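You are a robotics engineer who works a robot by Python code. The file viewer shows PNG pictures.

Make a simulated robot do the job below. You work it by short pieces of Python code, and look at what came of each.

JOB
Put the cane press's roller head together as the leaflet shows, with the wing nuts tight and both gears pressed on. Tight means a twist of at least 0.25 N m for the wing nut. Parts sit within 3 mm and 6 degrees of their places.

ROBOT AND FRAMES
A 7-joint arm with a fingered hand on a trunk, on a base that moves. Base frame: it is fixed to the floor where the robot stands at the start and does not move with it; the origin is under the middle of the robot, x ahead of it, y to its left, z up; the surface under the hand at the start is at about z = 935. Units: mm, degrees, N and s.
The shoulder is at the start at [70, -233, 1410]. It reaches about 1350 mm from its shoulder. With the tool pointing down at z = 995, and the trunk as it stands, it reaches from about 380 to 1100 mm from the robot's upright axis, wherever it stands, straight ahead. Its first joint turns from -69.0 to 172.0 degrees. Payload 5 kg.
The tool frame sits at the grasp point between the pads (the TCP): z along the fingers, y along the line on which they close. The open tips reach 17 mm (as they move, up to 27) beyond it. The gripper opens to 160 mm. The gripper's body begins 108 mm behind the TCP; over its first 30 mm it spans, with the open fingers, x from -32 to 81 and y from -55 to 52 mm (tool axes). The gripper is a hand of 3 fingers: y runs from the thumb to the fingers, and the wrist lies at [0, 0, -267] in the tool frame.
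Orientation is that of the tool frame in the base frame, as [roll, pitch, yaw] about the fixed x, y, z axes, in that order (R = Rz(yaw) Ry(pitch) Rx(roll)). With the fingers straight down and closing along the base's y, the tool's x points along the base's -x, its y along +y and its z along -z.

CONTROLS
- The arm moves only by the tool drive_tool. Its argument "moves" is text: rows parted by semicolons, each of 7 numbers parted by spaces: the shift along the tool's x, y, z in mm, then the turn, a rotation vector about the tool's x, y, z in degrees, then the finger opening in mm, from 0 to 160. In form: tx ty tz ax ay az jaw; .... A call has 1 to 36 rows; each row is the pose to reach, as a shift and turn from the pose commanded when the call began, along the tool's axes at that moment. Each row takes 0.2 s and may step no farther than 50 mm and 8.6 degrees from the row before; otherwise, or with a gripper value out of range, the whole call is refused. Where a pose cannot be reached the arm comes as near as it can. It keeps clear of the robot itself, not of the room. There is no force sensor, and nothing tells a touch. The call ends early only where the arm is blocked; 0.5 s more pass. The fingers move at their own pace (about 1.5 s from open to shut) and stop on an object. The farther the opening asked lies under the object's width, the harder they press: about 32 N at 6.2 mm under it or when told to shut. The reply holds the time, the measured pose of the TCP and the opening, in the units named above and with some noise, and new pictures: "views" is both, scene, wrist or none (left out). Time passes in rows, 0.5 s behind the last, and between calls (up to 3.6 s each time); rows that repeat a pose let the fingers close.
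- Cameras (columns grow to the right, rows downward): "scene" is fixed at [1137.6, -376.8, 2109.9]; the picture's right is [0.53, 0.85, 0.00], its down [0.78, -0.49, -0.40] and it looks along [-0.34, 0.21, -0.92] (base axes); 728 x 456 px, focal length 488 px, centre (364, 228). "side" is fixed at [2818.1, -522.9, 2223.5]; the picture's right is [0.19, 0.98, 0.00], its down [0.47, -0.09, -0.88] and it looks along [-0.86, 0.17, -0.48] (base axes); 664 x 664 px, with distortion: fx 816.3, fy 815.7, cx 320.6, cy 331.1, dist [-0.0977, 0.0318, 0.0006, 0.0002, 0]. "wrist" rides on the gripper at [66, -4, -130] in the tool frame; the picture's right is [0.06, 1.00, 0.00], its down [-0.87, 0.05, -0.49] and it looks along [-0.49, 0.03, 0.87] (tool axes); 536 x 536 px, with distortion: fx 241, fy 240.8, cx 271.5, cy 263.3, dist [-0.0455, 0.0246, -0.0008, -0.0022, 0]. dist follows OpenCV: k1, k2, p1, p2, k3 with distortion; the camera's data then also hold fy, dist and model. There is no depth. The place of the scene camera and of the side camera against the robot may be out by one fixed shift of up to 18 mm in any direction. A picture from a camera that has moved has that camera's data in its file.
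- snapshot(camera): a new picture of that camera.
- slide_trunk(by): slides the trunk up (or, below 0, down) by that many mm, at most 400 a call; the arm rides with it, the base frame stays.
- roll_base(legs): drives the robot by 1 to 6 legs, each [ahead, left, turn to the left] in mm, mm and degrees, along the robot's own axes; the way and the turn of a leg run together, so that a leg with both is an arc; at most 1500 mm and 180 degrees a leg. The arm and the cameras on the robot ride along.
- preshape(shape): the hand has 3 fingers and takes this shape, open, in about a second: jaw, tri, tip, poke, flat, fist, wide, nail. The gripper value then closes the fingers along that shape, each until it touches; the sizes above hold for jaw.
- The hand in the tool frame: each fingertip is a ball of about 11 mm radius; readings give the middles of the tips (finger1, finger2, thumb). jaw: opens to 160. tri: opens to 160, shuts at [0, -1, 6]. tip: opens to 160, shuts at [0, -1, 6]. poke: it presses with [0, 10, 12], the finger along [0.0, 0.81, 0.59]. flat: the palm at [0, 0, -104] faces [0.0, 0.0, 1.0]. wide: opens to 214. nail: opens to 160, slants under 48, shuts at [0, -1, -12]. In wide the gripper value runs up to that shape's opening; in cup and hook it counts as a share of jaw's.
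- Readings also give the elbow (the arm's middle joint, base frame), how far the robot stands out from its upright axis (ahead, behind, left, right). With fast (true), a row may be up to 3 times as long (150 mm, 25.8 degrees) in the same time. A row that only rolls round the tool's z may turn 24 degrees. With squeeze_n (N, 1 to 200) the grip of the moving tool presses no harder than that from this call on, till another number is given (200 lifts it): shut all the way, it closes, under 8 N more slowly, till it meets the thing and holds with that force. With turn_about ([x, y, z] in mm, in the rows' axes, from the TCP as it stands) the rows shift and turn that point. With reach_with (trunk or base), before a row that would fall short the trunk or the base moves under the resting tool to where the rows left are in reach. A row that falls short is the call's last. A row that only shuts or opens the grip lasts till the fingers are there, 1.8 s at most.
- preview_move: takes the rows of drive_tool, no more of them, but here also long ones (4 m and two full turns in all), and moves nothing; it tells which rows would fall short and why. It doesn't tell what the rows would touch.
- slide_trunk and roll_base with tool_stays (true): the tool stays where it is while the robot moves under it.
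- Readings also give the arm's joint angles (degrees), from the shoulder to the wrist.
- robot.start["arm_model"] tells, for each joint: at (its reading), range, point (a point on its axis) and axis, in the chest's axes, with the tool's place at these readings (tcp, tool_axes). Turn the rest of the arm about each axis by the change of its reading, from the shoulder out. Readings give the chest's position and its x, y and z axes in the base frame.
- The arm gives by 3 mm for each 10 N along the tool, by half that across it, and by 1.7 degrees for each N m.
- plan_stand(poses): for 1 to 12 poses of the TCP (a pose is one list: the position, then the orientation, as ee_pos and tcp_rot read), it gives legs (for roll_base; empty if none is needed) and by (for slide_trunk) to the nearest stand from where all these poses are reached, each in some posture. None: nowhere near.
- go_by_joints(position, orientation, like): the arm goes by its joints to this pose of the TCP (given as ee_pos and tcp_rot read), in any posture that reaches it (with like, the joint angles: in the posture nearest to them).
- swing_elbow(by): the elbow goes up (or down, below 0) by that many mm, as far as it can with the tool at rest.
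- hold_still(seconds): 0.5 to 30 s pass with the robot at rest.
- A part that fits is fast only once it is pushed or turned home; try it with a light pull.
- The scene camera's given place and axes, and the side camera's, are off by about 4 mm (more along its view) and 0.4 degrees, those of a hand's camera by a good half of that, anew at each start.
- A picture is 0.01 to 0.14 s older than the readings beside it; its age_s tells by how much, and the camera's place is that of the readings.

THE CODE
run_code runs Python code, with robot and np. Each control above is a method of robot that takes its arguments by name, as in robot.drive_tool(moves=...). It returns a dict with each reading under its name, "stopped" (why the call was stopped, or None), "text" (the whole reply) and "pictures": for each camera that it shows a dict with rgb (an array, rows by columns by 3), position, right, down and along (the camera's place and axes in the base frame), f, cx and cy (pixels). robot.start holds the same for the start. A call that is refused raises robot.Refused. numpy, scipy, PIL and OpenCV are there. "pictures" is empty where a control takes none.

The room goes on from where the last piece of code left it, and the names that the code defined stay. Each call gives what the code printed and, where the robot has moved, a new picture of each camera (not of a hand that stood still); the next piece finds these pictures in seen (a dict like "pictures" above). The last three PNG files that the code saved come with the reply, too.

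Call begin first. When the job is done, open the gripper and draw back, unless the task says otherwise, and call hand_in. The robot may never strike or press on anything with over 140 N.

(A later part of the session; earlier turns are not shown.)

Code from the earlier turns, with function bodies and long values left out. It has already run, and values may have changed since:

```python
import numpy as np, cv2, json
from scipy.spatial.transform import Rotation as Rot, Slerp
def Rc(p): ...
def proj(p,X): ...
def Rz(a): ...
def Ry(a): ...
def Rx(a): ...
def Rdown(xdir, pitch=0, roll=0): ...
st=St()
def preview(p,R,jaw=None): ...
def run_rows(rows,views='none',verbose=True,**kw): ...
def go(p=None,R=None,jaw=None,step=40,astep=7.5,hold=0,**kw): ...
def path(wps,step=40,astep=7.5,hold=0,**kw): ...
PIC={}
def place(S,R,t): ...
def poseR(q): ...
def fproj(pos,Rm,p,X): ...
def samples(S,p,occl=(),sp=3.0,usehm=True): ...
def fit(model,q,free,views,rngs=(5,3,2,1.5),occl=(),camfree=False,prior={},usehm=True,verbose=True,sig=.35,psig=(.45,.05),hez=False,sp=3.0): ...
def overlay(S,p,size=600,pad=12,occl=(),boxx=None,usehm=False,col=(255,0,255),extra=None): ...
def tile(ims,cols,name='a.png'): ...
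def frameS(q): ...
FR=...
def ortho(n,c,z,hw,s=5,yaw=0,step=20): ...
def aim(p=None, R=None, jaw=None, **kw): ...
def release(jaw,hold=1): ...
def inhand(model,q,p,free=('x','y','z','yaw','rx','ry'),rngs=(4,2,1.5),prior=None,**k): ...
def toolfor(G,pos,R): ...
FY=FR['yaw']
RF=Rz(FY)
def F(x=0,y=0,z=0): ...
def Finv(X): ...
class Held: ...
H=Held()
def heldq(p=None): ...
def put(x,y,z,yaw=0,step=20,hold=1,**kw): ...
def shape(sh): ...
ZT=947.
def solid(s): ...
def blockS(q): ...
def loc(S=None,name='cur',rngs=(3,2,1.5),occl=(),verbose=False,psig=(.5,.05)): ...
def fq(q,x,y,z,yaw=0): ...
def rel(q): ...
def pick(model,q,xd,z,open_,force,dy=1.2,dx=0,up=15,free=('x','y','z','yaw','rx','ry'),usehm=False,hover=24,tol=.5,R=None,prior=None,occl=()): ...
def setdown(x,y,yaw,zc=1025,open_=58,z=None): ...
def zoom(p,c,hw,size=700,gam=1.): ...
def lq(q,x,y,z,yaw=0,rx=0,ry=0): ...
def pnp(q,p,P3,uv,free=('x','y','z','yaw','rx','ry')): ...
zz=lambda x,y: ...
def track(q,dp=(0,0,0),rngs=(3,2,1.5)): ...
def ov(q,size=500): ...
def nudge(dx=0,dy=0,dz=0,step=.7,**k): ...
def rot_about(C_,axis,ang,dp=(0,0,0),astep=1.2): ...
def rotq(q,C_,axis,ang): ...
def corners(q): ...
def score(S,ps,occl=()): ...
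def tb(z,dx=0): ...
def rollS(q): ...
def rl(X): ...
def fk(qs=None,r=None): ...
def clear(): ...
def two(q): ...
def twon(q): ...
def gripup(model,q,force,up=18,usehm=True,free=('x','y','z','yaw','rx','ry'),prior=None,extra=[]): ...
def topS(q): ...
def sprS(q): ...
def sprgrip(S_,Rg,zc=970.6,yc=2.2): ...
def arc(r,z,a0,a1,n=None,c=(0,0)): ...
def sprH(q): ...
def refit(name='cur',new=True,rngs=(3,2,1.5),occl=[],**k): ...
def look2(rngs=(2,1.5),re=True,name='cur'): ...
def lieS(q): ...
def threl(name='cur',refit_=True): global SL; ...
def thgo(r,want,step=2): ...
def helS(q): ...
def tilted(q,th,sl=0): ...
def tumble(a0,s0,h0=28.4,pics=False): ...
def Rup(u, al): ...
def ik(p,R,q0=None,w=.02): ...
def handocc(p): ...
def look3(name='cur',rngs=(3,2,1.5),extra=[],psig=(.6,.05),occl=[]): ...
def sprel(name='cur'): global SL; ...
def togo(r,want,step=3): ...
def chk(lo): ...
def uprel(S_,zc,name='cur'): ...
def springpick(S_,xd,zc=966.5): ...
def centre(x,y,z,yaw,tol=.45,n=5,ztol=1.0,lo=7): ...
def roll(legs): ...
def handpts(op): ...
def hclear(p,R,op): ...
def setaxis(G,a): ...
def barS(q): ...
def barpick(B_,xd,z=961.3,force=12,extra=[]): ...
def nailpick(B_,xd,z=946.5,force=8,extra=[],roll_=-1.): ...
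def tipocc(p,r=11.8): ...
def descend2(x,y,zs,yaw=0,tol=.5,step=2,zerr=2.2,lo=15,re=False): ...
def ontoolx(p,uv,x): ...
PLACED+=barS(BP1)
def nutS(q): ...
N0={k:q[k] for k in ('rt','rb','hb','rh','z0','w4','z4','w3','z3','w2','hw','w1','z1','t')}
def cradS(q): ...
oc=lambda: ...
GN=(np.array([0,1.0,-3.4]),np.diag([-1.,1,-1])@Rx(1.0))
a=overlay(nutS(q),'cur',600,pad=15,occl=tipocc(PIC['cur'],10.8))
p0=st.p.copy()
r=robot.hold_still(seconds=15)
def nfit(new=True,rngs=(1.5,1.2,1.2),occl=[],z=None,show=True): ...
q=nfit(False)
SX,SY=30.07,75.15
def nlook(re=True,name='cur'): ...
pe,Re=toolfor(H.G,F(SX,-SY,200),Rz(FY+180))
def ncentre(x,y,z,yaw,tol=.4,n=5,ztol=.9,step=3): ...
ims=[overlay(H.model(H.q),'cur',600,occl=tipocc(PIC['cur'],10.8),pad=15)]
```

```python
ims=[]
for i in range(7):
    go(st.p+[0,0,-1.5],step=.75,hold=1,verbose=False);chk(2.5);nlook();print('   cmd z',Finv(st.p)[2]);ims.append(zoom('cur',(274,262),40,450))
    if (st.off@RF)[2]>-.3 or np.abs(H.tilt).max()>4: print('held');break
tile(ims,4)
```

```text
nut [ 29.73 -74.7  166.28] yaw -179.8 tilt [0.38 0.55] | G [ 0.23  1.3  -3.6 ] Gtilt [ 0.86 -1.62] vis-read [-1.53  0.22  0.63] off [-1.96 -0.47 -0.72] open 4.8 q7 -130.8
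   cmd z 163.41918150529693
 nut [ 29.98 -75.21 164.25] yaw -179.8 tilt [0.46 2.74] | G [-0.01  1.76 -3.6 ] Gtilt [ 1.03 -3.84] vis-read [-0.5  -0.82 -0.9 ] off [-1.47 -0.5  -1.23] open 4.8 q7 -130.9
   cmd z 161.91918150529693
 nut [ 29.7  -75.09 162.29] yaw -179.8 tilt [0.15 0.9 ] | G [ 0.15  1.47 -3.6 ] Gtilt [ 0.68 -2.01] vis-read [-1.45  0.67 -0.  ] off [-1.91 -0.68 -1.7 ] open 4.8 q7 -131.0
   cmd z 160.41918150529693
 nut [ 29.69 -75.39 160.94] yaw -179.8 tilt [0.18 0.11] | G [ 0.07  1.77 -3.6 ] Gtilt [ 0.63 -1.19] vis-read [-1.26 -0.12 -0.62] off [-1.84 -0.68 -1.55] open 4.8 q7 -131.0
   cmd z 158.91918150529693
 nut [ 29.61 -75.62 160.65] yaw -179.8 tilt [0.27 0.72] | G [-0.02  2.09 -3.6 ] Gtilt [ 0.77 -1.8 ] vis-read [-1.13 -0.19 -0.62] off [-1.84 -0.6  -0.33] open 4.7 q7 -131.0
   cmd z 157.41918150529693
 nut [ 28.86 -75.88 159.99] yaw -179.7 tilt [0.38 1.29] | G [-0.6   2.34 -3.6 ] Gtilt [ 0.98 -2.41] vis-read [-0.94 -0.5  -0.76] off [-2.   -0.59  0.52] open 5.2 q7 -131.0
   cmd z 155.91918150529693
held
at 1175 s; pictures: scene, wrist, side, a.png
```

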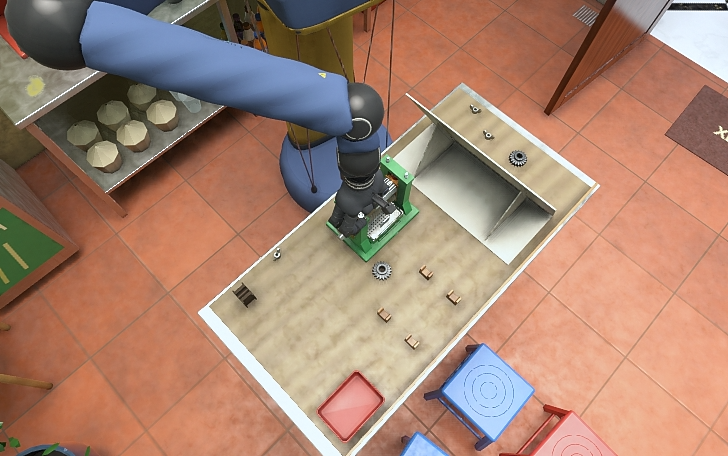

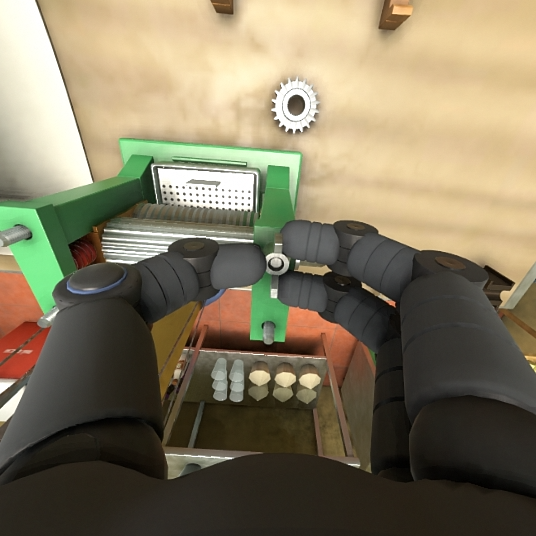

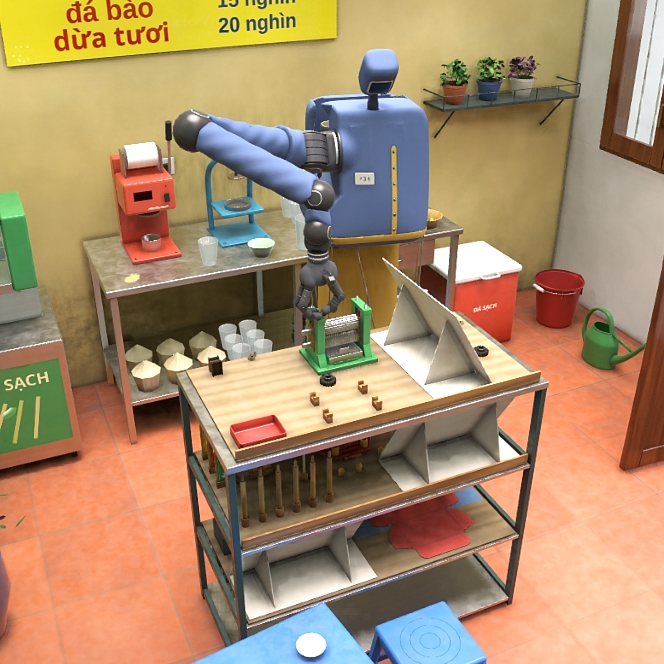

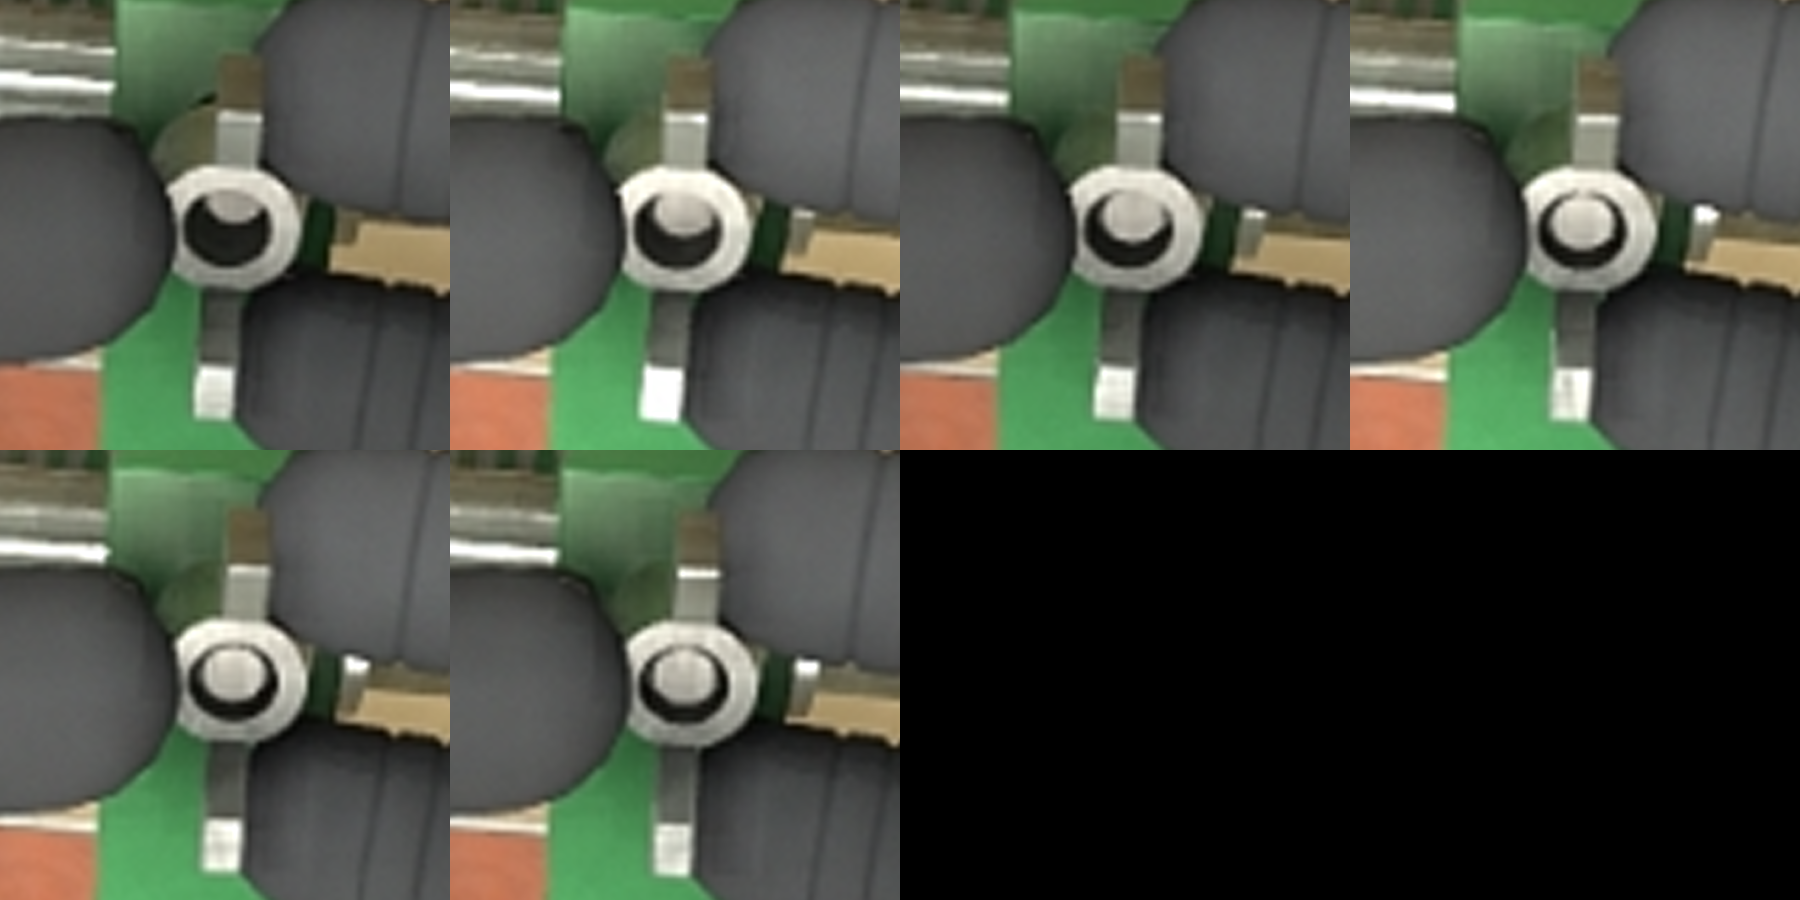

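```python
H.G=(np.array([.2,1.5,-3.6]),H.G[1])
go(st.p+[0,0,.7],step=.7,verbose=False)
C=st.p+st.R@[.2,1.5,0]
ims=[]
def turn(C,ang,dz=0,astep=6,jaw=None,hold=1,**k):
    # clockwise seen from above, about the upright line through C (commanded coordinates)
    n=max(1,int(np.ceil(abs(ang)/astep)));j=st.jaw if jaw is None else jaw
    rows=[(C+Rz(-ang*i/n)@(st.p-C)+[0,0,dz*i/n],Rz(-ang*i/n)@st.R,j) for i in range(1,n+1)]
    return run_rows(rows+[rows[-1]]*hold,verbose=False,**k)
for a in (22,24):
    turn(C,a,-.15,astep=4);nlook(re=False);ims.append(overlay(H.model(H.q),'cur',600,occl=tipocc(PIC['cur'],10.8),pad=15))
go(st.p+[0,0,3.2],step=.8,hold=1,verbose=False);nlook(re=False);ims.append(overlay(H.model(H.q),'cur',600,occl=tipocc(PIC['cur'],10.8),pad=15))
tile(ims,3)
```

```text
nut [ 29.79 -74.41 159.52] yaw 158.3 tilt [0.69 0.84] | G [ 0.2  1.5 -3.6] Gtilt [ 0.98 -2.41] vis-read [-1.01  0.01 -1.17] off [-1.83  0.02 -0.52] open 5.5 q7 -109.1
 nut [ 29.52 -74.67 159.36] yaw 134.5 tilt [1.14 0.32] | G [ 0.2  1.5 -3.6] Gtilt [ 0.98 -2.41] vis-read [-1.09 -1.1  -0.84] off [-2.09 -0.25 -0.52] open 5.6 q7 -85.3
 nut [ 29.18 -74.78 160.98] yaw 134.5 tilt [1.15 0.35] | G [ 0.2  1.5 -3.6] Gtilt [ 0.98 -2.41] vis-read [-1.37 -0.71 -0.84] off [-2.44 -0.37 -2.1 ] open 5.2 q7 -85.3
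at 1179 s; pictures: scene, wrist, side, a.png
```

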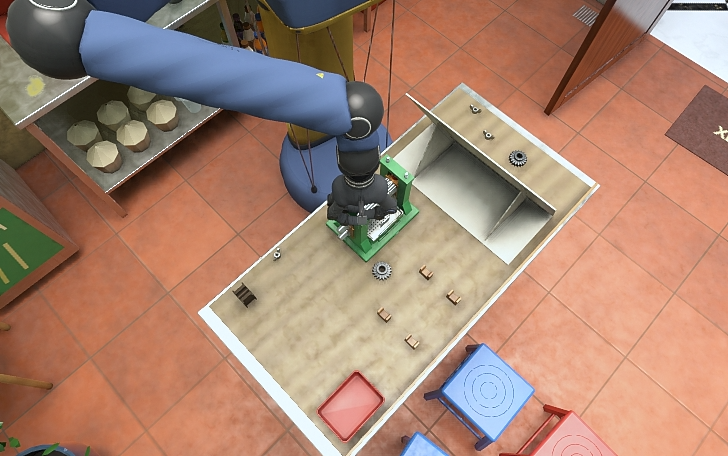

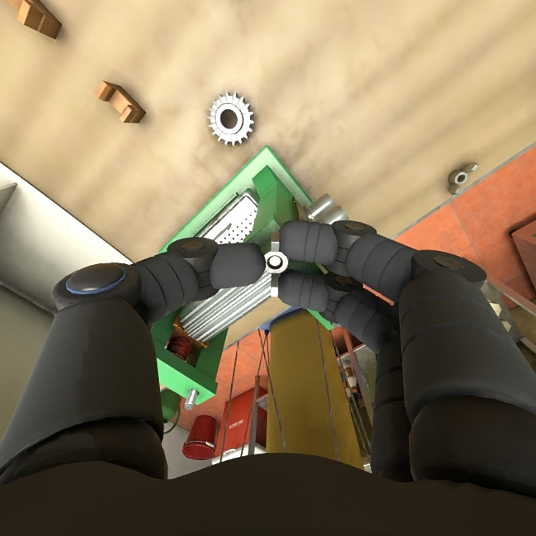

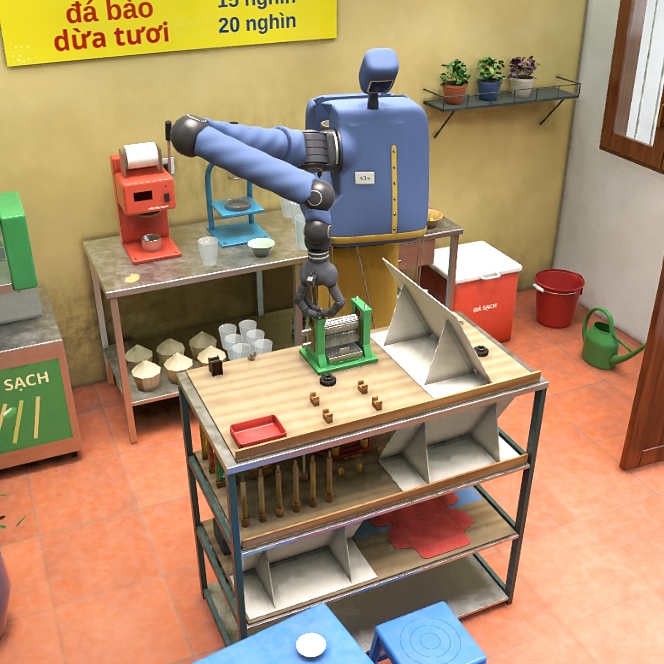

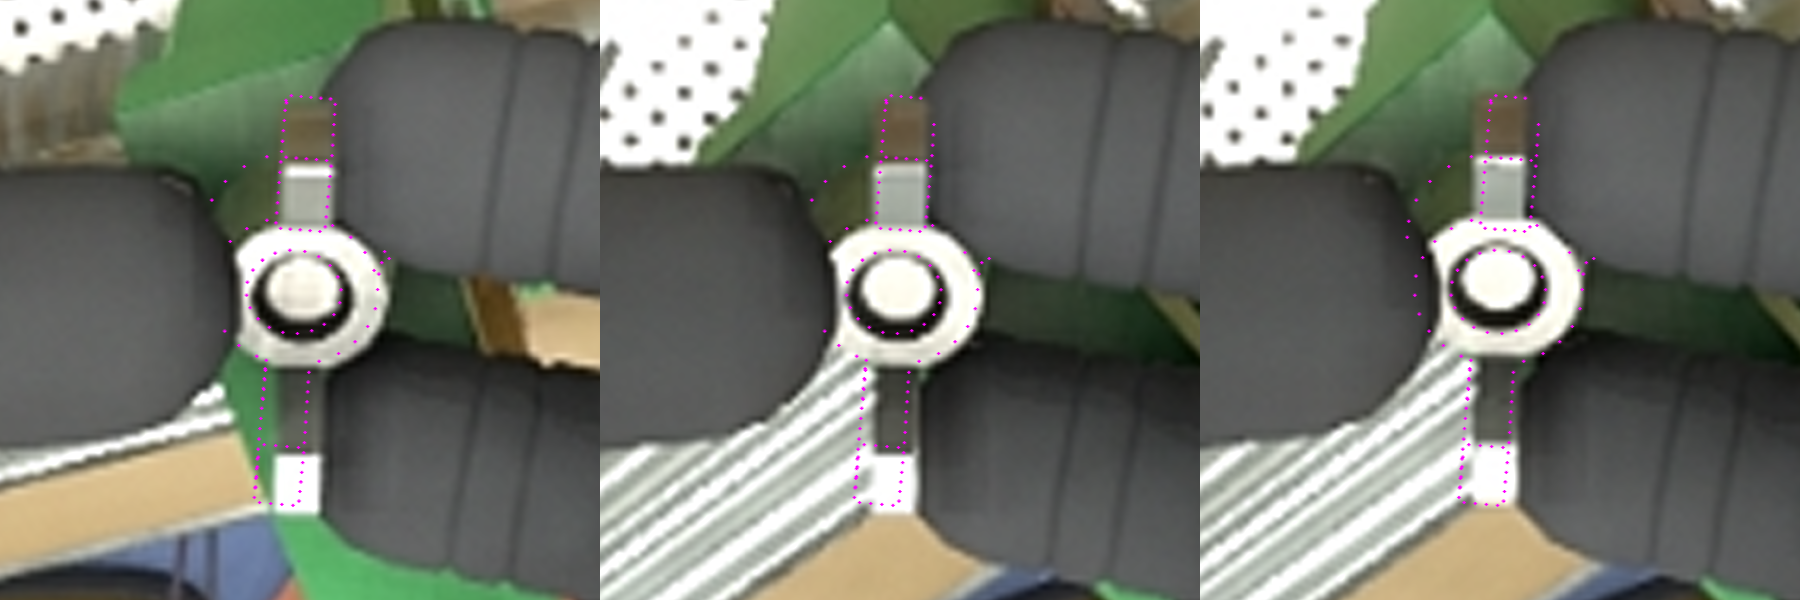

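```python
go(st.p+[0,0,-1],step=1,verbose=False)
release(18,hold=2);H.model=None
go(st.p+[0,0,30],step=8,verbose=False);go(st.p+[0,0,30],step=15,verbose=False)
shape('jaw');go(jaw=13,verbose=False,hold=2,squeeze_n=200)
class NT: pass
NUT={}
def nmeas(key,name='cur',yaw=None,dz=2.5,dyaw=12,show=True,new=True):
    n=NUT[key];others=sum([nutS(nq(k)) for k in NUT if k!=key],[])
    p=look3(name,occl=others+nutS(nq(key))) if new else PIC[name];oc=tipocc(p,11.3)+others
    if yaw is not None: n['yaw']=yaw
    def mk(g): return nutS(nq(key,g))
    im=cv2.GaussianBlur(np.asarray(p['rgb']).astype(np.float32),(0,0),.7);gx=cv2.Sobel(im,cv2.CV_32F,1,0)/8;gy=cv2.Sobel(im,cv2.CV_32F,0,1)/8
    S=mk(n);I,J,T=samples(S,p,oc,1.,False);V=np.vstack([s['V'] for s in S]);X=V[I]*(1-T[:,None])+V[J]*T[:,None];E=V[J]-V[I];E/=np.linalg.norm(E,axis=1)[:,None]
    c=F(n['x'],n['y'],n['z']);o=np.array(p['position']);Rm=Rc(p);best=(-1,)
    for a in np.arange(-dyaw,dyaw+.1,1.5):
        for z in np.arange(-dz,dz+.1,.5):
            Xr=(X-c)@Rz(a).T+c+[0,0,z];uv=fproj(o,Rm,p,Xr);tg=fproj(o,Rm,p,Xr+E@Rz(a).T)-uv;tg/=np.linalg.norm(tg,axis=1)[:,None]
            u,v=uv[None,:,0].astype(np.float32),uv[None,:,1].astype(np.float32)
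            g=np.linalg.norm(cv2.remap(gx,u,v,1)[0]*tg[:,1:]-cv2.remap(gy,u,v,1)[0]*tg[:,:1],axis=1);s_=np.sqrt(g).mean()
            if s_>best[0]: best=(s_,a,z)
    g=fit(mk,dict(n,yaw=n['yaw']+best[1],z=n['z']+best[2],dx=0,dy=0),['z','yaw','dx','dy'],[p],rngs=(1.5,1.2),usehm=False,sp=.7,occl=oc,prior=dict(dx=.15,dy=.15),verbose=False)
    n.update(z=g['z'],yaw=g['yaw']);nmeas.g=g;nmeas.im=overlay(mk(g),p,450,pad=12,occl=oc)
    if show: print(' nut',key,'z %.2f yaw %.1f d %.2f %.2f'%(g['z'],g['yaw'],g['dx'],g['dy']),'score %.2f'%best[0],'off',st.off@RF,'q7',st.last['joint angles'][6])
    return p
def nq(key,g=None):
    g=NUT[key] if g is None else g;X=F(g['x']+g.get('dx',0),g['y']+g.get('dy',0),g['z']);return dict(N0,x=X[0],y=X[1],z=X[2],yaw=FY+g['yaw'])
NUT['A']=dict(x=SX,y=-SY,z=160.3,yaw=136.)
aim(F(SX,-SY,205),Rdown(FY+5),verbose=False,hold=1,step=15);nmeas('A');print(st.last['fingertips'],st.last['opening'])
tile([nmeas.im,zoom('cur',(272,230),50,450)],2)
```

```text
release: open 16.4
 nut A z 160.96 yaw 138.1 d -0.00 -0.03 score 5.92 off [-1.   -0.52 -1.75] q7 -135.6
[[14.7, 17.4, 5.5], [-14.7, 16.3, 6.6], [0.1, -18.0, 4.9]] 11.7
at 1189 s; pictures: scene, wrist, side, a.png
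```

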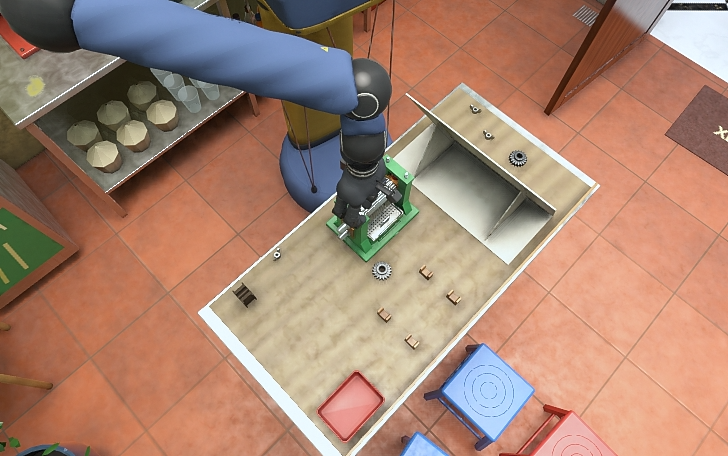

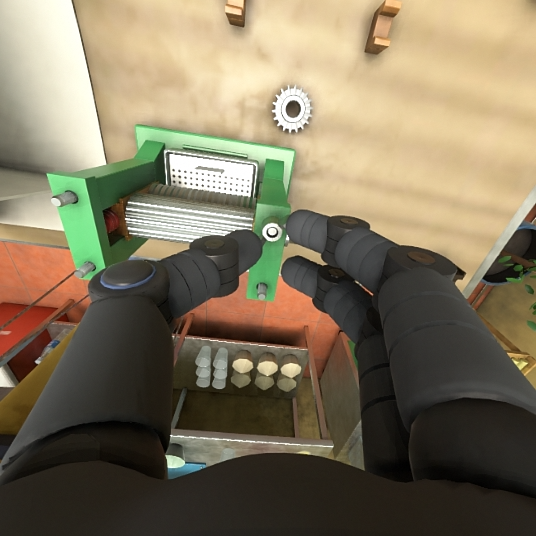

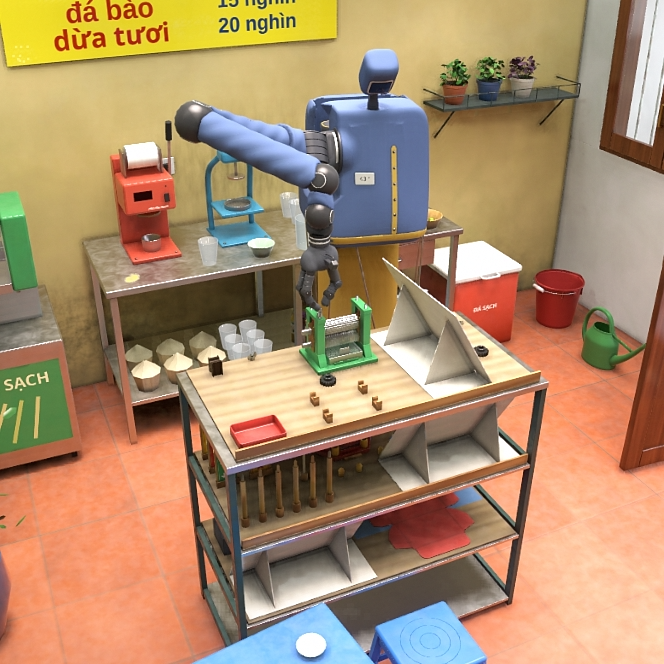

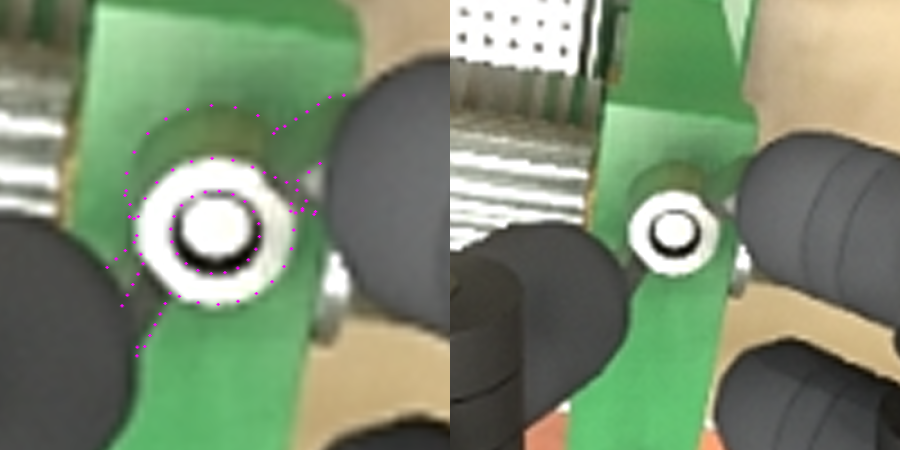

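```python
CW=np.array([-7.4,-.6,0.]);OPW=13
def xdnow(): return np.degrees(np.arctan2(st.R[1,0],st.R[0,0]))
def wpose(key,xd,h):
    n=NUT[key];R=Rdown(xd);return F(n['x'],n['y'],max(n['z']+12.8,168.6)+5.8+h)-R@CW,R
def lag(key):
    pt,Rt=PIC['cur']['tool'];xd=np.degrees(np.arctan2(Rt[1,0],Rt[0,0]));return (FY+NUT[key]['yaw']-xd-25+90)%180-90
def spin(dxd,C=None,astep=20):
    # turn in free air about the nut's axis by dxd (counter-clockwise from above)
    C=st.p+st.R@CW if C is None else C;return turn(C,-dxd,astep=8)
def enter(key,q7want=-120,back=0):
    ps=FY+NUT[key]['yaw']+back;xd=xdnow();q7=st.last['joint angles'][6]
    opts=[(ps-xd+90)%180-90+180*k for k in range(-3,4)];opts=[d for d in opts if abs(q7-d)<164];d=min(opts,key=lambda d:abs(q7-d-q7want))
    n=NUT[key];Cc=st.p+st.R@CW
    if abs(d)>30: spin(d)
    aim(*wpose(key,xd+d,23),jaw=OPW,verbose=False,hold=1,step=15);nmeas(key,show=False)
    xd=xdnow();xd+=(FY+NUT[key]['yaw']+back-xd+90)%180-90
    aim(*wpose(key,xd,8),verbose=False,hold=1,step=8);nmeas(key,show=False)
    aim(*wpose(key,xd,0),verbose=False,hold=1,step=4);nmeas(key)
    e=(st.p+st.off-wpose(key,xd,0)[0])@RF
    if np.abs(e).max()>.7: aim(*wpose(key,xd,0),verbose=False,hold=1,step=2);nmeas(key);e=(st.p+st.off-wpose(key,xd,0)[0])@RF
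    print(' entered, error',e,'lag %.1f'%lag(key))
def wturn(key,ang,astep=6,pitch=0,dyaw=12,guess=None):
    n=NUT[key];l0=lag(key);R=st.R;C=st.p+st.R@CW
    e=(F(n['x'],n['y'],0)-(C+st.off));e[2]=0;e*=.6*(np.abs(e).max()>.5)
    k=max(1,int(np.ceil(abs(ang)/astep)));dz=max(n['z']+12.8,168.6)+5.8-Finv(st.p+st.off)[2];dz=np.clip(dz,-1.5,1.)*.7
    rows=[(C+Rz(-ang*i/k)@(st.p-C)+(e+[0,0,dz])*i/k,Rz(-ang*i/k)@R,st.jaw) for i in range(1,k+1)]
    r=run_rows(rows+[rows[-1]],verbose=False)
    if st.fail: raise Exception('short')
    y0=n['yaw'];adv=max(0,ang+min(l0,0)) if guess is None else guess;n['yaw']-=adv
    nmeas(key,dyaw=dyaw,dz=1.5,show=False);n['sum']=n.get('sum',0)+y0-n['yaw'];pt,Rt=PIC['cur']['tool']
    tw=(np.degrees(np.arctan2(Rt[1,0],Rt[0,0]))-xdnow()+180)%360-180
    print(' hand %+.0f nut %+.1f (sum %.0f) z %.2f lag %.1f | twist %.2f open %.1f tips y'%(ang,y0-n['yaw'],n['sum'],n['z'],lag(key),tw,r['opening']),np.array(r['fingertips'])[:,1],'off',st.off@RF,'q7',r['joint angles'][6])
enter('A',-100);ims=[nmeas.im]
for a in (30,45,45,45,40):
    wturn('A',a);ims.append(nmeas.im)
    if lag('A')>8: break
tile(ims,3)
```

```text
nut A z 161.04 yaw 138.5 d -0.05 -0.10 score 6.72 off [-1.54 -0.86 -2.04] q7 -90.0
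 nut A z 161.32 yaw 138.1 d 0.15 0.07 score 6.75 off [-0.87 -0.63 -1.86] q7 -89.9
 entered, error [ 0.67  0.23 -0.09] lag -25.2
 hand +30 nut +0.7 (sum 1) z 161.42 lag 4.1 | twist -0.09 open 12.8 tips y [ 17.4  17.  -20. ] off [-2.24  0.1  -0.8 ] q7 -60.1
 hand +45 nut +47.5 (sum 48) z 161.13 lag 1.7 | twist -0.21 open 14.0 tips y [ 17.4  17.  -20. ] off [-1.8   0.48 -1.5 ] q7 -15.1
 hand +45 nut +43.6 (sum 92) z 161.02 lag 3.1 | twist -0.15 open 13.2 tips y [ 17.4  18.  -18.5] off [-1.7  -0.3  -1.64] q7 30.8
 hand +45 nut +44.9 (sum 137) z 161.97 lag 3.2 | twist -0.14 open 14.3 tips y [ 17.4  18.  -17.8] off [-1.98 -0.43 -1.4 ] q7 76.5
 hand +40 nut +41.6 (sum 178) z 161.11 lag 1.4 | twist 0.06 open 13.3 tips y [ 17.4  17.8 -17.9] off [-2.25  0.06 -1.29] q7 116.5
at 1205 s; pictures: scene, wrist, side, a.png
```

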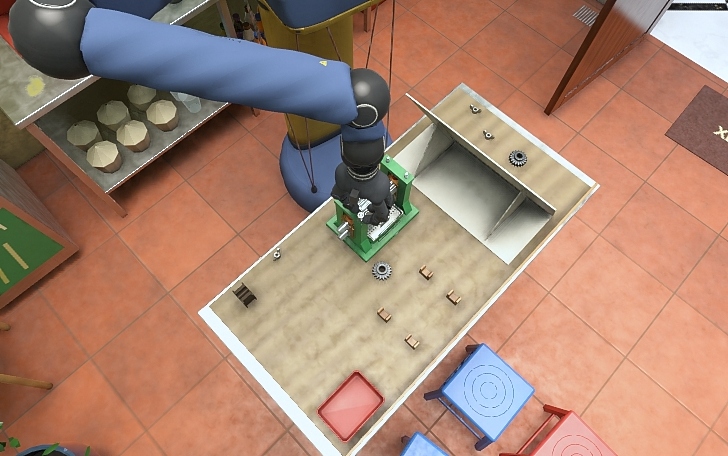

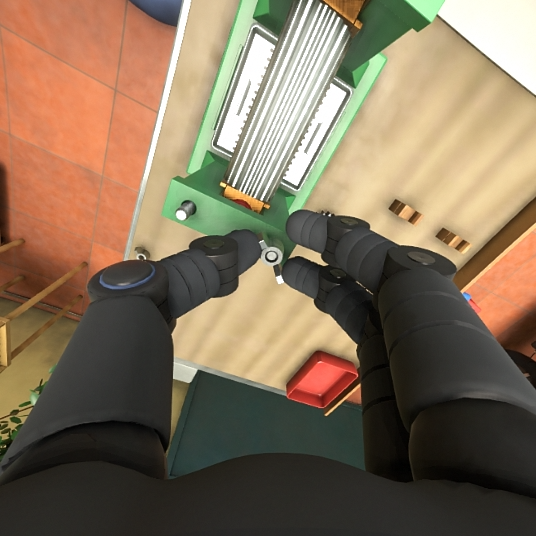

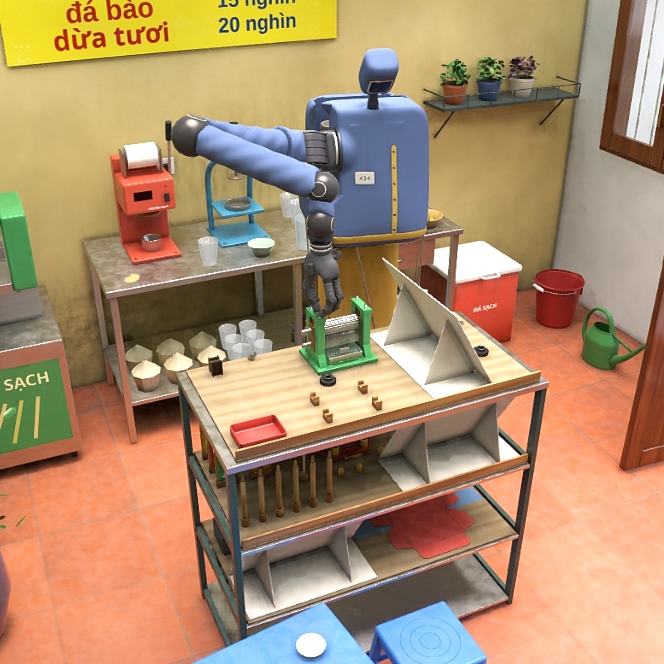

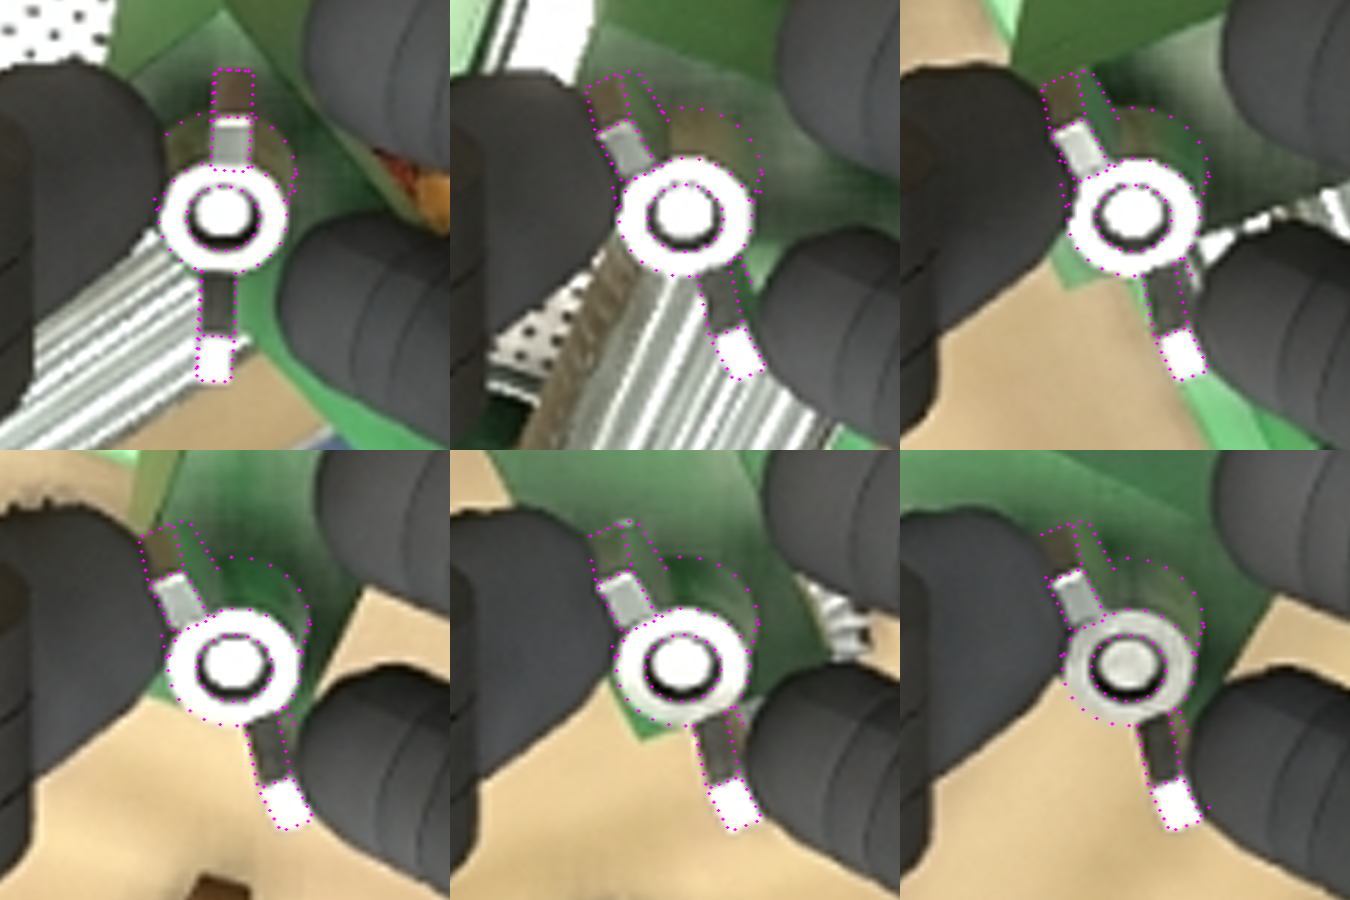

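```python
def leave(key,h=23,back=12):
    turn(st.p+st.R@CW,-back,astep=6,hold=0);go(st.p+[0,0,h],step=12,verbose=False)
ims=[]
for k in range(2):
    leave('A');enter('A',-100);ims.append(nmeas.im)
    for a in (70,70,66):
        wturn('A',a)
        if lag('A')>8: break
    if lag('A')>8: break
leave('A');enter('A',-100);ims.append(nmeas.im)
tile(ims,3)
```

```text
nut A z 160.83 yaw -39.4 d -0.05 -0.04 score 6.96 off [-1.43 -0.47 -1.24] q7 -90.7
 nut A z 160.86 yaw -39.9 d 0.02 -0.05 score 6.97 off [-0.98 -0.3  -1.2 ] q7 -90.8
 entered, error [0.45 0.17 0.01] lag -25.2
 hand +70 nut +42.1 (sum 220) z 160.49 lag 2.8 | twist -0.03 open 13.4 tips y [ 17.4  17.8 -19.5] off [-1.7   0.12 -1.69] q7 -21.4
 hand +70 nut +69.5 (sum 290) z 160.20 lag 3.3 | twist -0.01 open 12.7 tips y [ 17.4  17.7 -18. ] off [-1.3  -0.92 -1.76] q7 48.9
 hand +66 nut +67.3 (sum 357) z 160.40 lag 2.0 | twist -0.07 open 12.5 tips y [ 17.4  17.3 -18. ] off [-1.77 -0.68 -1.23] q7 115.5
 nut A z 159.69 yaw -218.3 d -0.01 -0.05 score 6.60 off [-0.89 -0.62 -2.12] q7 -92.4
 nut A z 159.85 yaw -218.6 d -0.10 -0.11 score 6.65 off [-1.68 -0.45 -1.93] q7 -91.7
 entered, error [-0.79  0.18  0.03] lag -24.7
 hand +70 nut +42.7 (sum 400) z 159.69 lag 2.2 | twist 0.09 open 13.1 tips y [ 17.4  17.3 -19.3] off [-1.79 -0.23 -1.81] q7 -22.6
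 hand +70 nut +71.7 (sum 471) z 159.84 lag 0.9 | twist -0.19 open 13.7 tips y [ 17.4  17.3 -18.4] off [-1.69 -0.53 -0.56] q7 48.2
 hand +66 nut +64.6 (sum 536) z 159.79 lag 2.2 | twist -0.11 open 13.6 tips y [ 17.4  17.3 -18.4] off [-2.33 -0.33 -0.74] q7 114.6
 nut A z 159.45 yaw -397.3 d 0.02 -0.04 score 6.58 off [-1.7  -0.37 -1.8 ] q7 -93.6
 nut A z 159.62 yaw -397.4 d -0.08 -0.05 score 6.62 off [-1.78 -0.59 -2.5 ] q7 -93.1
 entered, error [-0.08 -0.22 -0.87] lag -25.3
at 1252 s; pictures: scene, wrist, side, a.png
```

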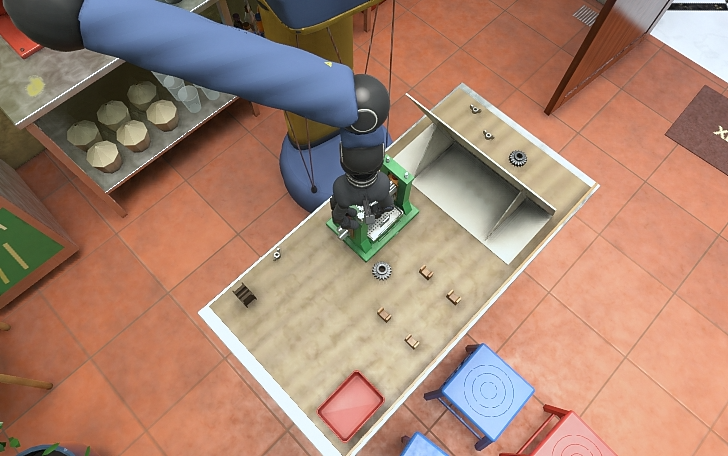

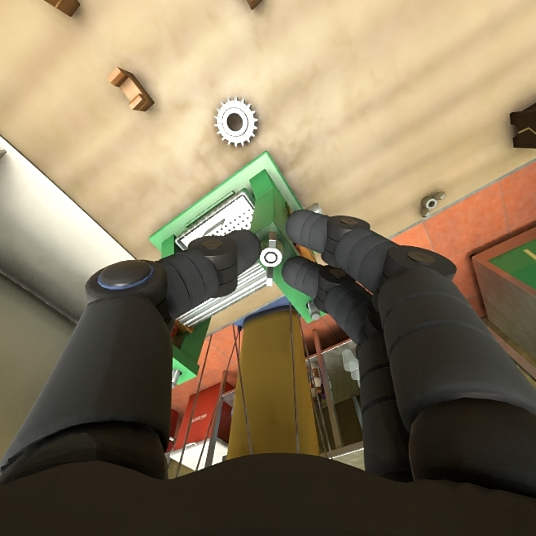

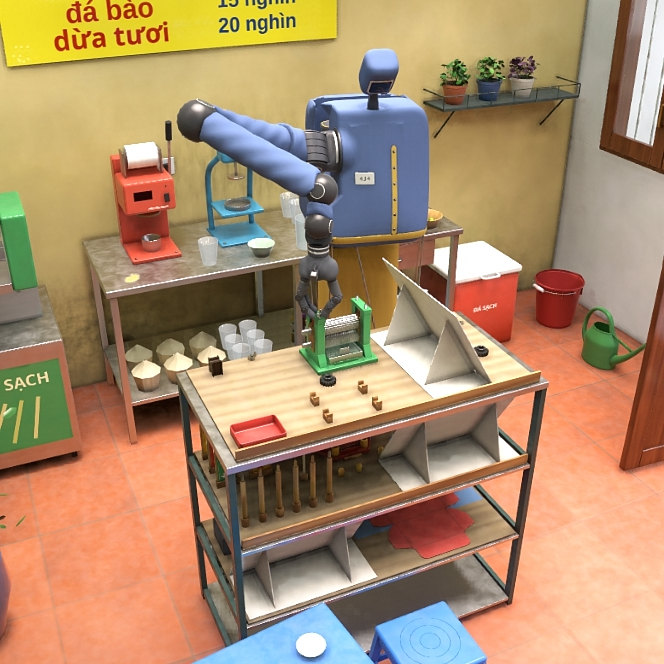

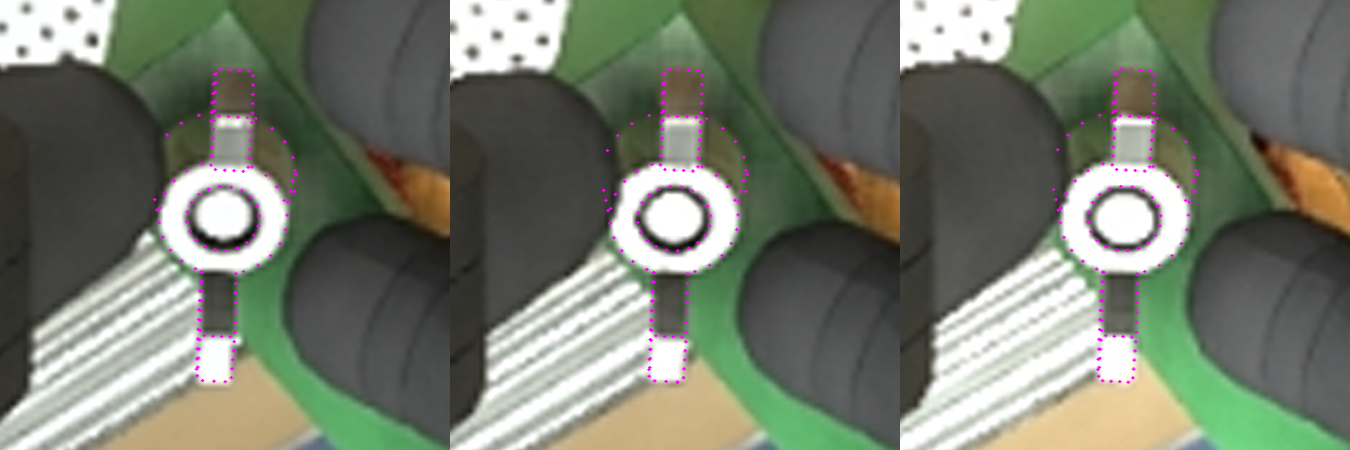

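```python
import time;t0=time.time()
def stroke(key,incs=(70,70,66),lim=7):
    for a in incs:
        wturn(key,a)
        if lag(key)>lim: print('resistance');return False
    return True
for k in range(5):
    if not stroke('A'): break
    leave('A');enter('A',-100)
    if NUT['A']['z']<156.9: break
print(time.time()-t0)
tile([nmeas.im],1)
```

```text
hand +70 nut +42.3 (sum 578) z 159.67 lag 2.7 | twist -0.13 open 12.6 tips y [ 17.4  17.4 -19.5] off [-1.75  0.17 -1.22] q7 -23.7
 hand +70 nut +70.6 (sum 649) z 159.25 lag 2.3 | twist -0.39 open 12.7 tips y [ 17.4  17.4 -19.5] off [-2.34 -0.66 -0.54] q7 46.8
 hand +66 nut +65.0 (sum 714) z 159.14 lag 2.9 | twist 0.05 open 12.0 tips y [ 17.4  17.4 -18. ] off [-2.39 -0.53 -0.77] q7 113.1
 nut A z 158.87 yaw -575.3 d -0.00 -0.02 score 6.83 off [-1.56  0.06 -0.72] q7 -95.0
 entered, error [0.35 0.11 0.59] lag -24.8
 hand +70 nut +41.2 (sum 755) z 158.79 lag 3.8 | twist -0.14 open 12.9 tips y [ 17.4  17.3 -18.7] off [-1.87  0.15 -1.36] q7 -26.0
 hand +70 nut +71.8 (sum 827) z 158.68 lag 1.9 | twist -0.07 open 13.9 tips y [ 17.4  17.3 -18.7] off [-2.16 -0.29 -1.38] q7 44.4
 hand +66 nut +65.3 (sum 892) z 158.45 lag 2.8 | twist -0.23 open 13.0 tips y [ 17.4  17.3 -18.7] off [-1.8   0.15 -0.5 ] q7 111.3
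 nut A z 158.18 yaw -752.8 d -0.00 -0.01 score 6.51 off [-2.89 -0.67 -1.65] q7 -97.5
 nut A z 158.23 yaw -753.3 d 0.01 -0.04 score 6.72 off [-2.69 -0.24 -2.06] q7 -97.5
 entered, error [ 0.2   0.43 -0.46] lag -25.1
 hand +70 nut +41.8 (sum 934) z 158.09 lag 2.8 | twist 0.08 open 11.9 tips y [ 17.4  17.3 -17.4] off [-2.25 -0.54 -1.91] q7 -28.6
 hand +70 nut +70.7 (sum 1005) z 157.88 lag 2.4 | twist -0.21 open 12.0 tips y [ 17.4  16.5 -17.4] off [-1.84 -0.4  -1.27] q7 42.3
 hand +66 nut +65.3 (sum 1070) z 158.09 lag 3.1 | twist -0.25 open 13.2 tips y [ 17.4  18.4 -17.4] off [-2.26 -0.63 -0.59] q7 109.4
 nut A z 157.70 yaw -931.1 d -0.07 -0.07 score 6.77 off [-2.52 -0.46 -2.21] q7 -99.2
 entered, error [-0.33  0.47 -0.5 ] lag -24.9
 hand +70 nut +42.2 (sum 1112) z 157.26 lag 2.8 | twist -0.13 open 11.9 tips y [ 17.4  16.6 -18. ] off [-1.82 -0.12 -2.25] q7 -30.1
 hand +70 nut +72.3 (sum 1185) z 157.65 lag 0.5 | twist -0.19 open 11.2 tips y [ 17.4  16.6 -18. ] off [-2.33 -0.5  -1.55] q7 40.4
 hand +66 nut +62.7 (sum 1247) z 157.35 lag 3.8 | twist -0.13 open 12.2 tips y [ 17.4  18.2 -18. ] off [-2.49 -1.17 -0.64] q7 106.8
 nut A z 156.81 yaw -1107.9 d -0.03 -0.10 score 6.54 off [-2.76 -0.34 -1.86] q7 -102.4
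 entered, error [-0.51  0.3   0.28] lag -24.7
150.43702936172485
at 1325 s; pictures: scene, wrist, side, a.png
```

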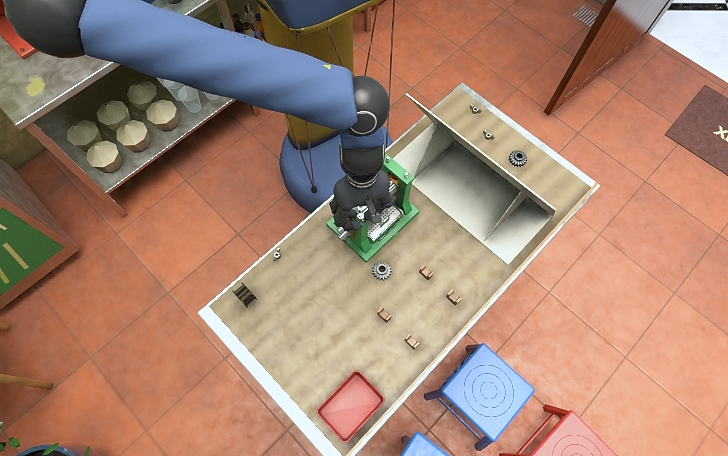

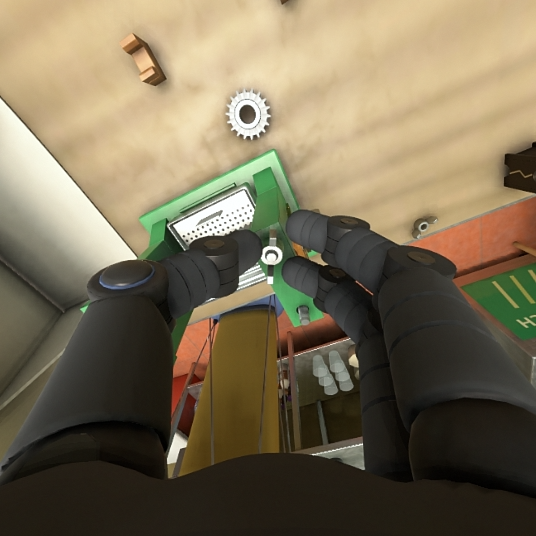

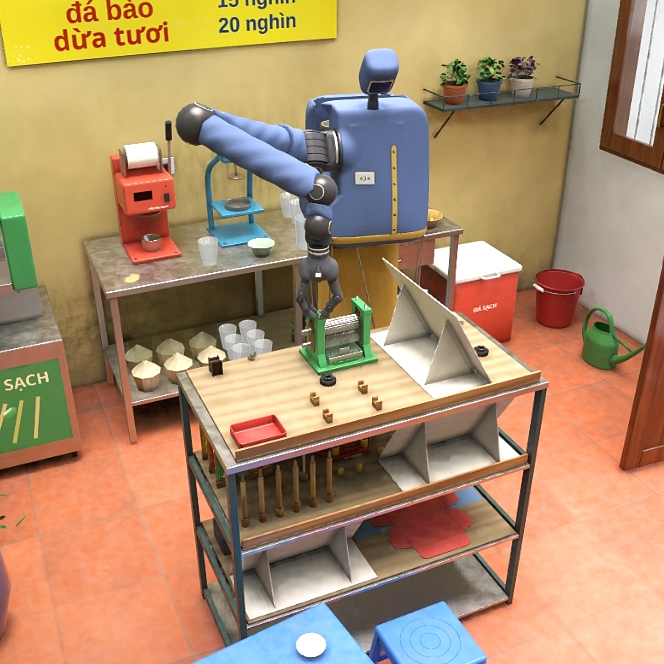

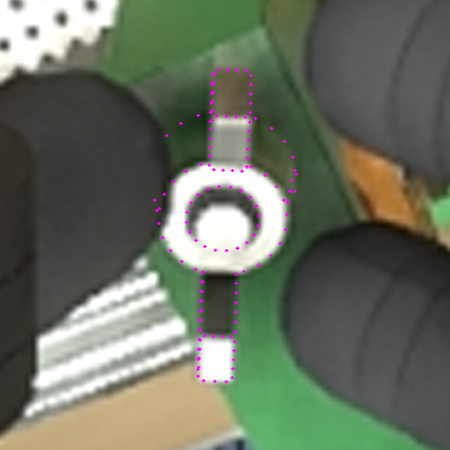

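```python
wturn('A',50);wturn('A',40);print(NUT['A'],NUT['A']['yaw']%180)
leave('A',h=45)
q7=st.last['joint angles'][6];print(q7,xdnow())
go(F(0,-150,250),Rdown(FY-90),step=30,verbose=False)
shape('nail');go(jaw=20,verbose=False,hold=2)
preview([680,-335,1040],Rdown(FY-90));preview([672,-335,945],Rdown(FY-90))
```

```text
hand +50 nut +20.6 (sum 1268) z 157.19 lag 5.0 | twist -0.27 open 12.4 tips y [ 17.4  17.7 -19.6] off [-2.95 -0.02 -0.54] q7 -52.8
 hand +40 nut +42.2 (sum 1310) z 156.85 lag 2.5 | twist 0.13 open 13.9 tips y [ 17.4  17.1 -18.1] off [-2.12 -0.18 -1.74] q7 -13.3
{'x': 30.07, 'y': -75.15, 'z': 156.84772458947404, 'yaw': -1170.6161724085625, 'sum': 1309.9951367161955} 89.38382759143747
-25.5 -93.58456541937791
every row is in reach
fingertips at the last pose, as now bent (base frame): [[662.0, -355.0, 1051.0], [656.0, -325.0, 1051.0], [700.0, -331.0, 1052.0]]
every row is in reach
fingertips at the last pose, as now bent (base frame): [[654.0, -355.0, 956.0], [648.0, -325.0, 956.0], [692.0, -331.0, 957.0]]
at 1337 s; pictures: scene, wrist, side
```

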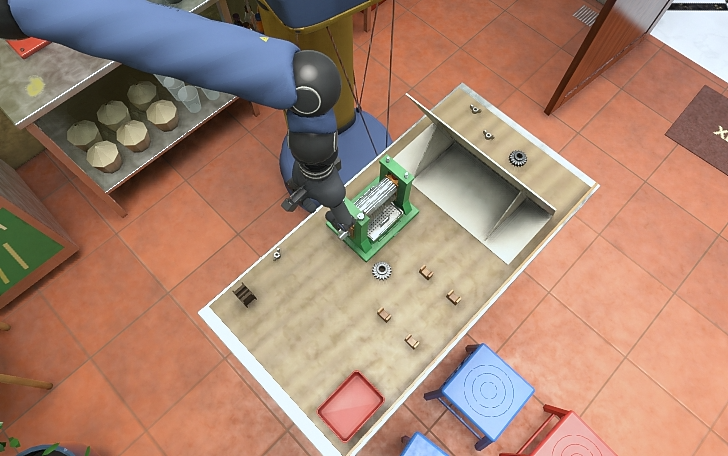

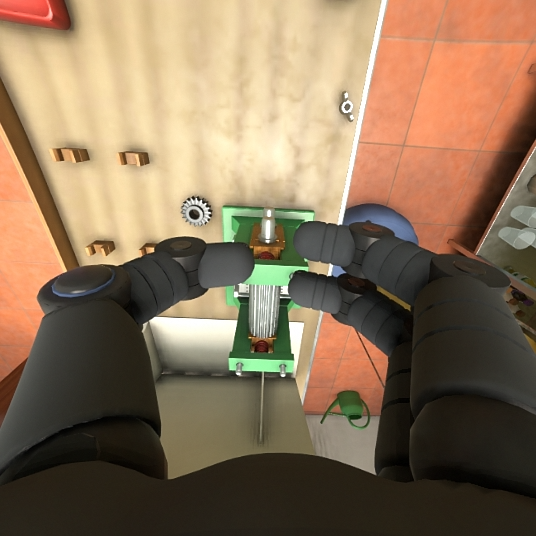

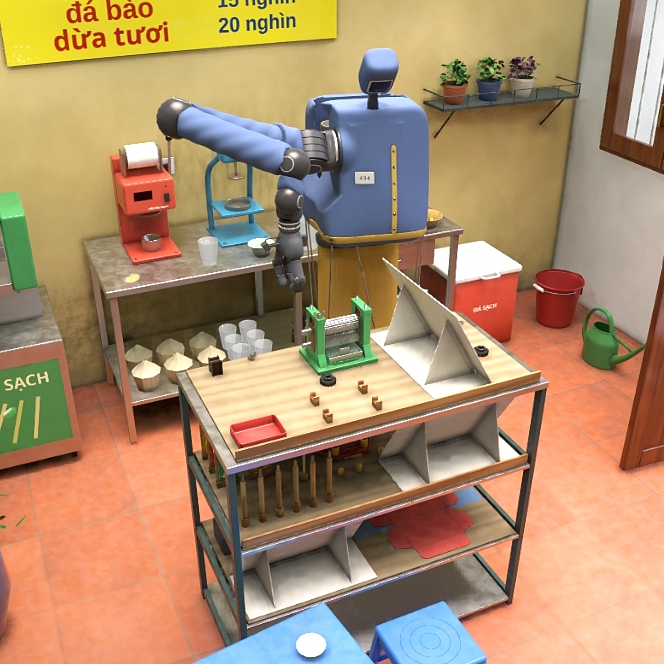

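```python
path([(np.array([700,-300,1180.]),st.R,20),(np.array([680,-335,1030.]),st.R,20)],step=30,verbose=False,hold=1);p=loc(None,'n1a');clear()
c=np.array([672,-335,ZT+9.]);tile([zoom(p,proj(p,c[None])[0],70),ortho(p,c,ZT,70,5,yaw=FY,step=10)],2)
```

```text
axis-to-leaflet (upper,fore,w1,w2) [559, 466, 445, 438] q [121.1, 68.1, -133.6, 115.0, -72.5, 3.7, -59.3] elbow [342.0, -565.3, 1519.0]
at 1339 s; pictures: scene, wrist, side, a.png
```

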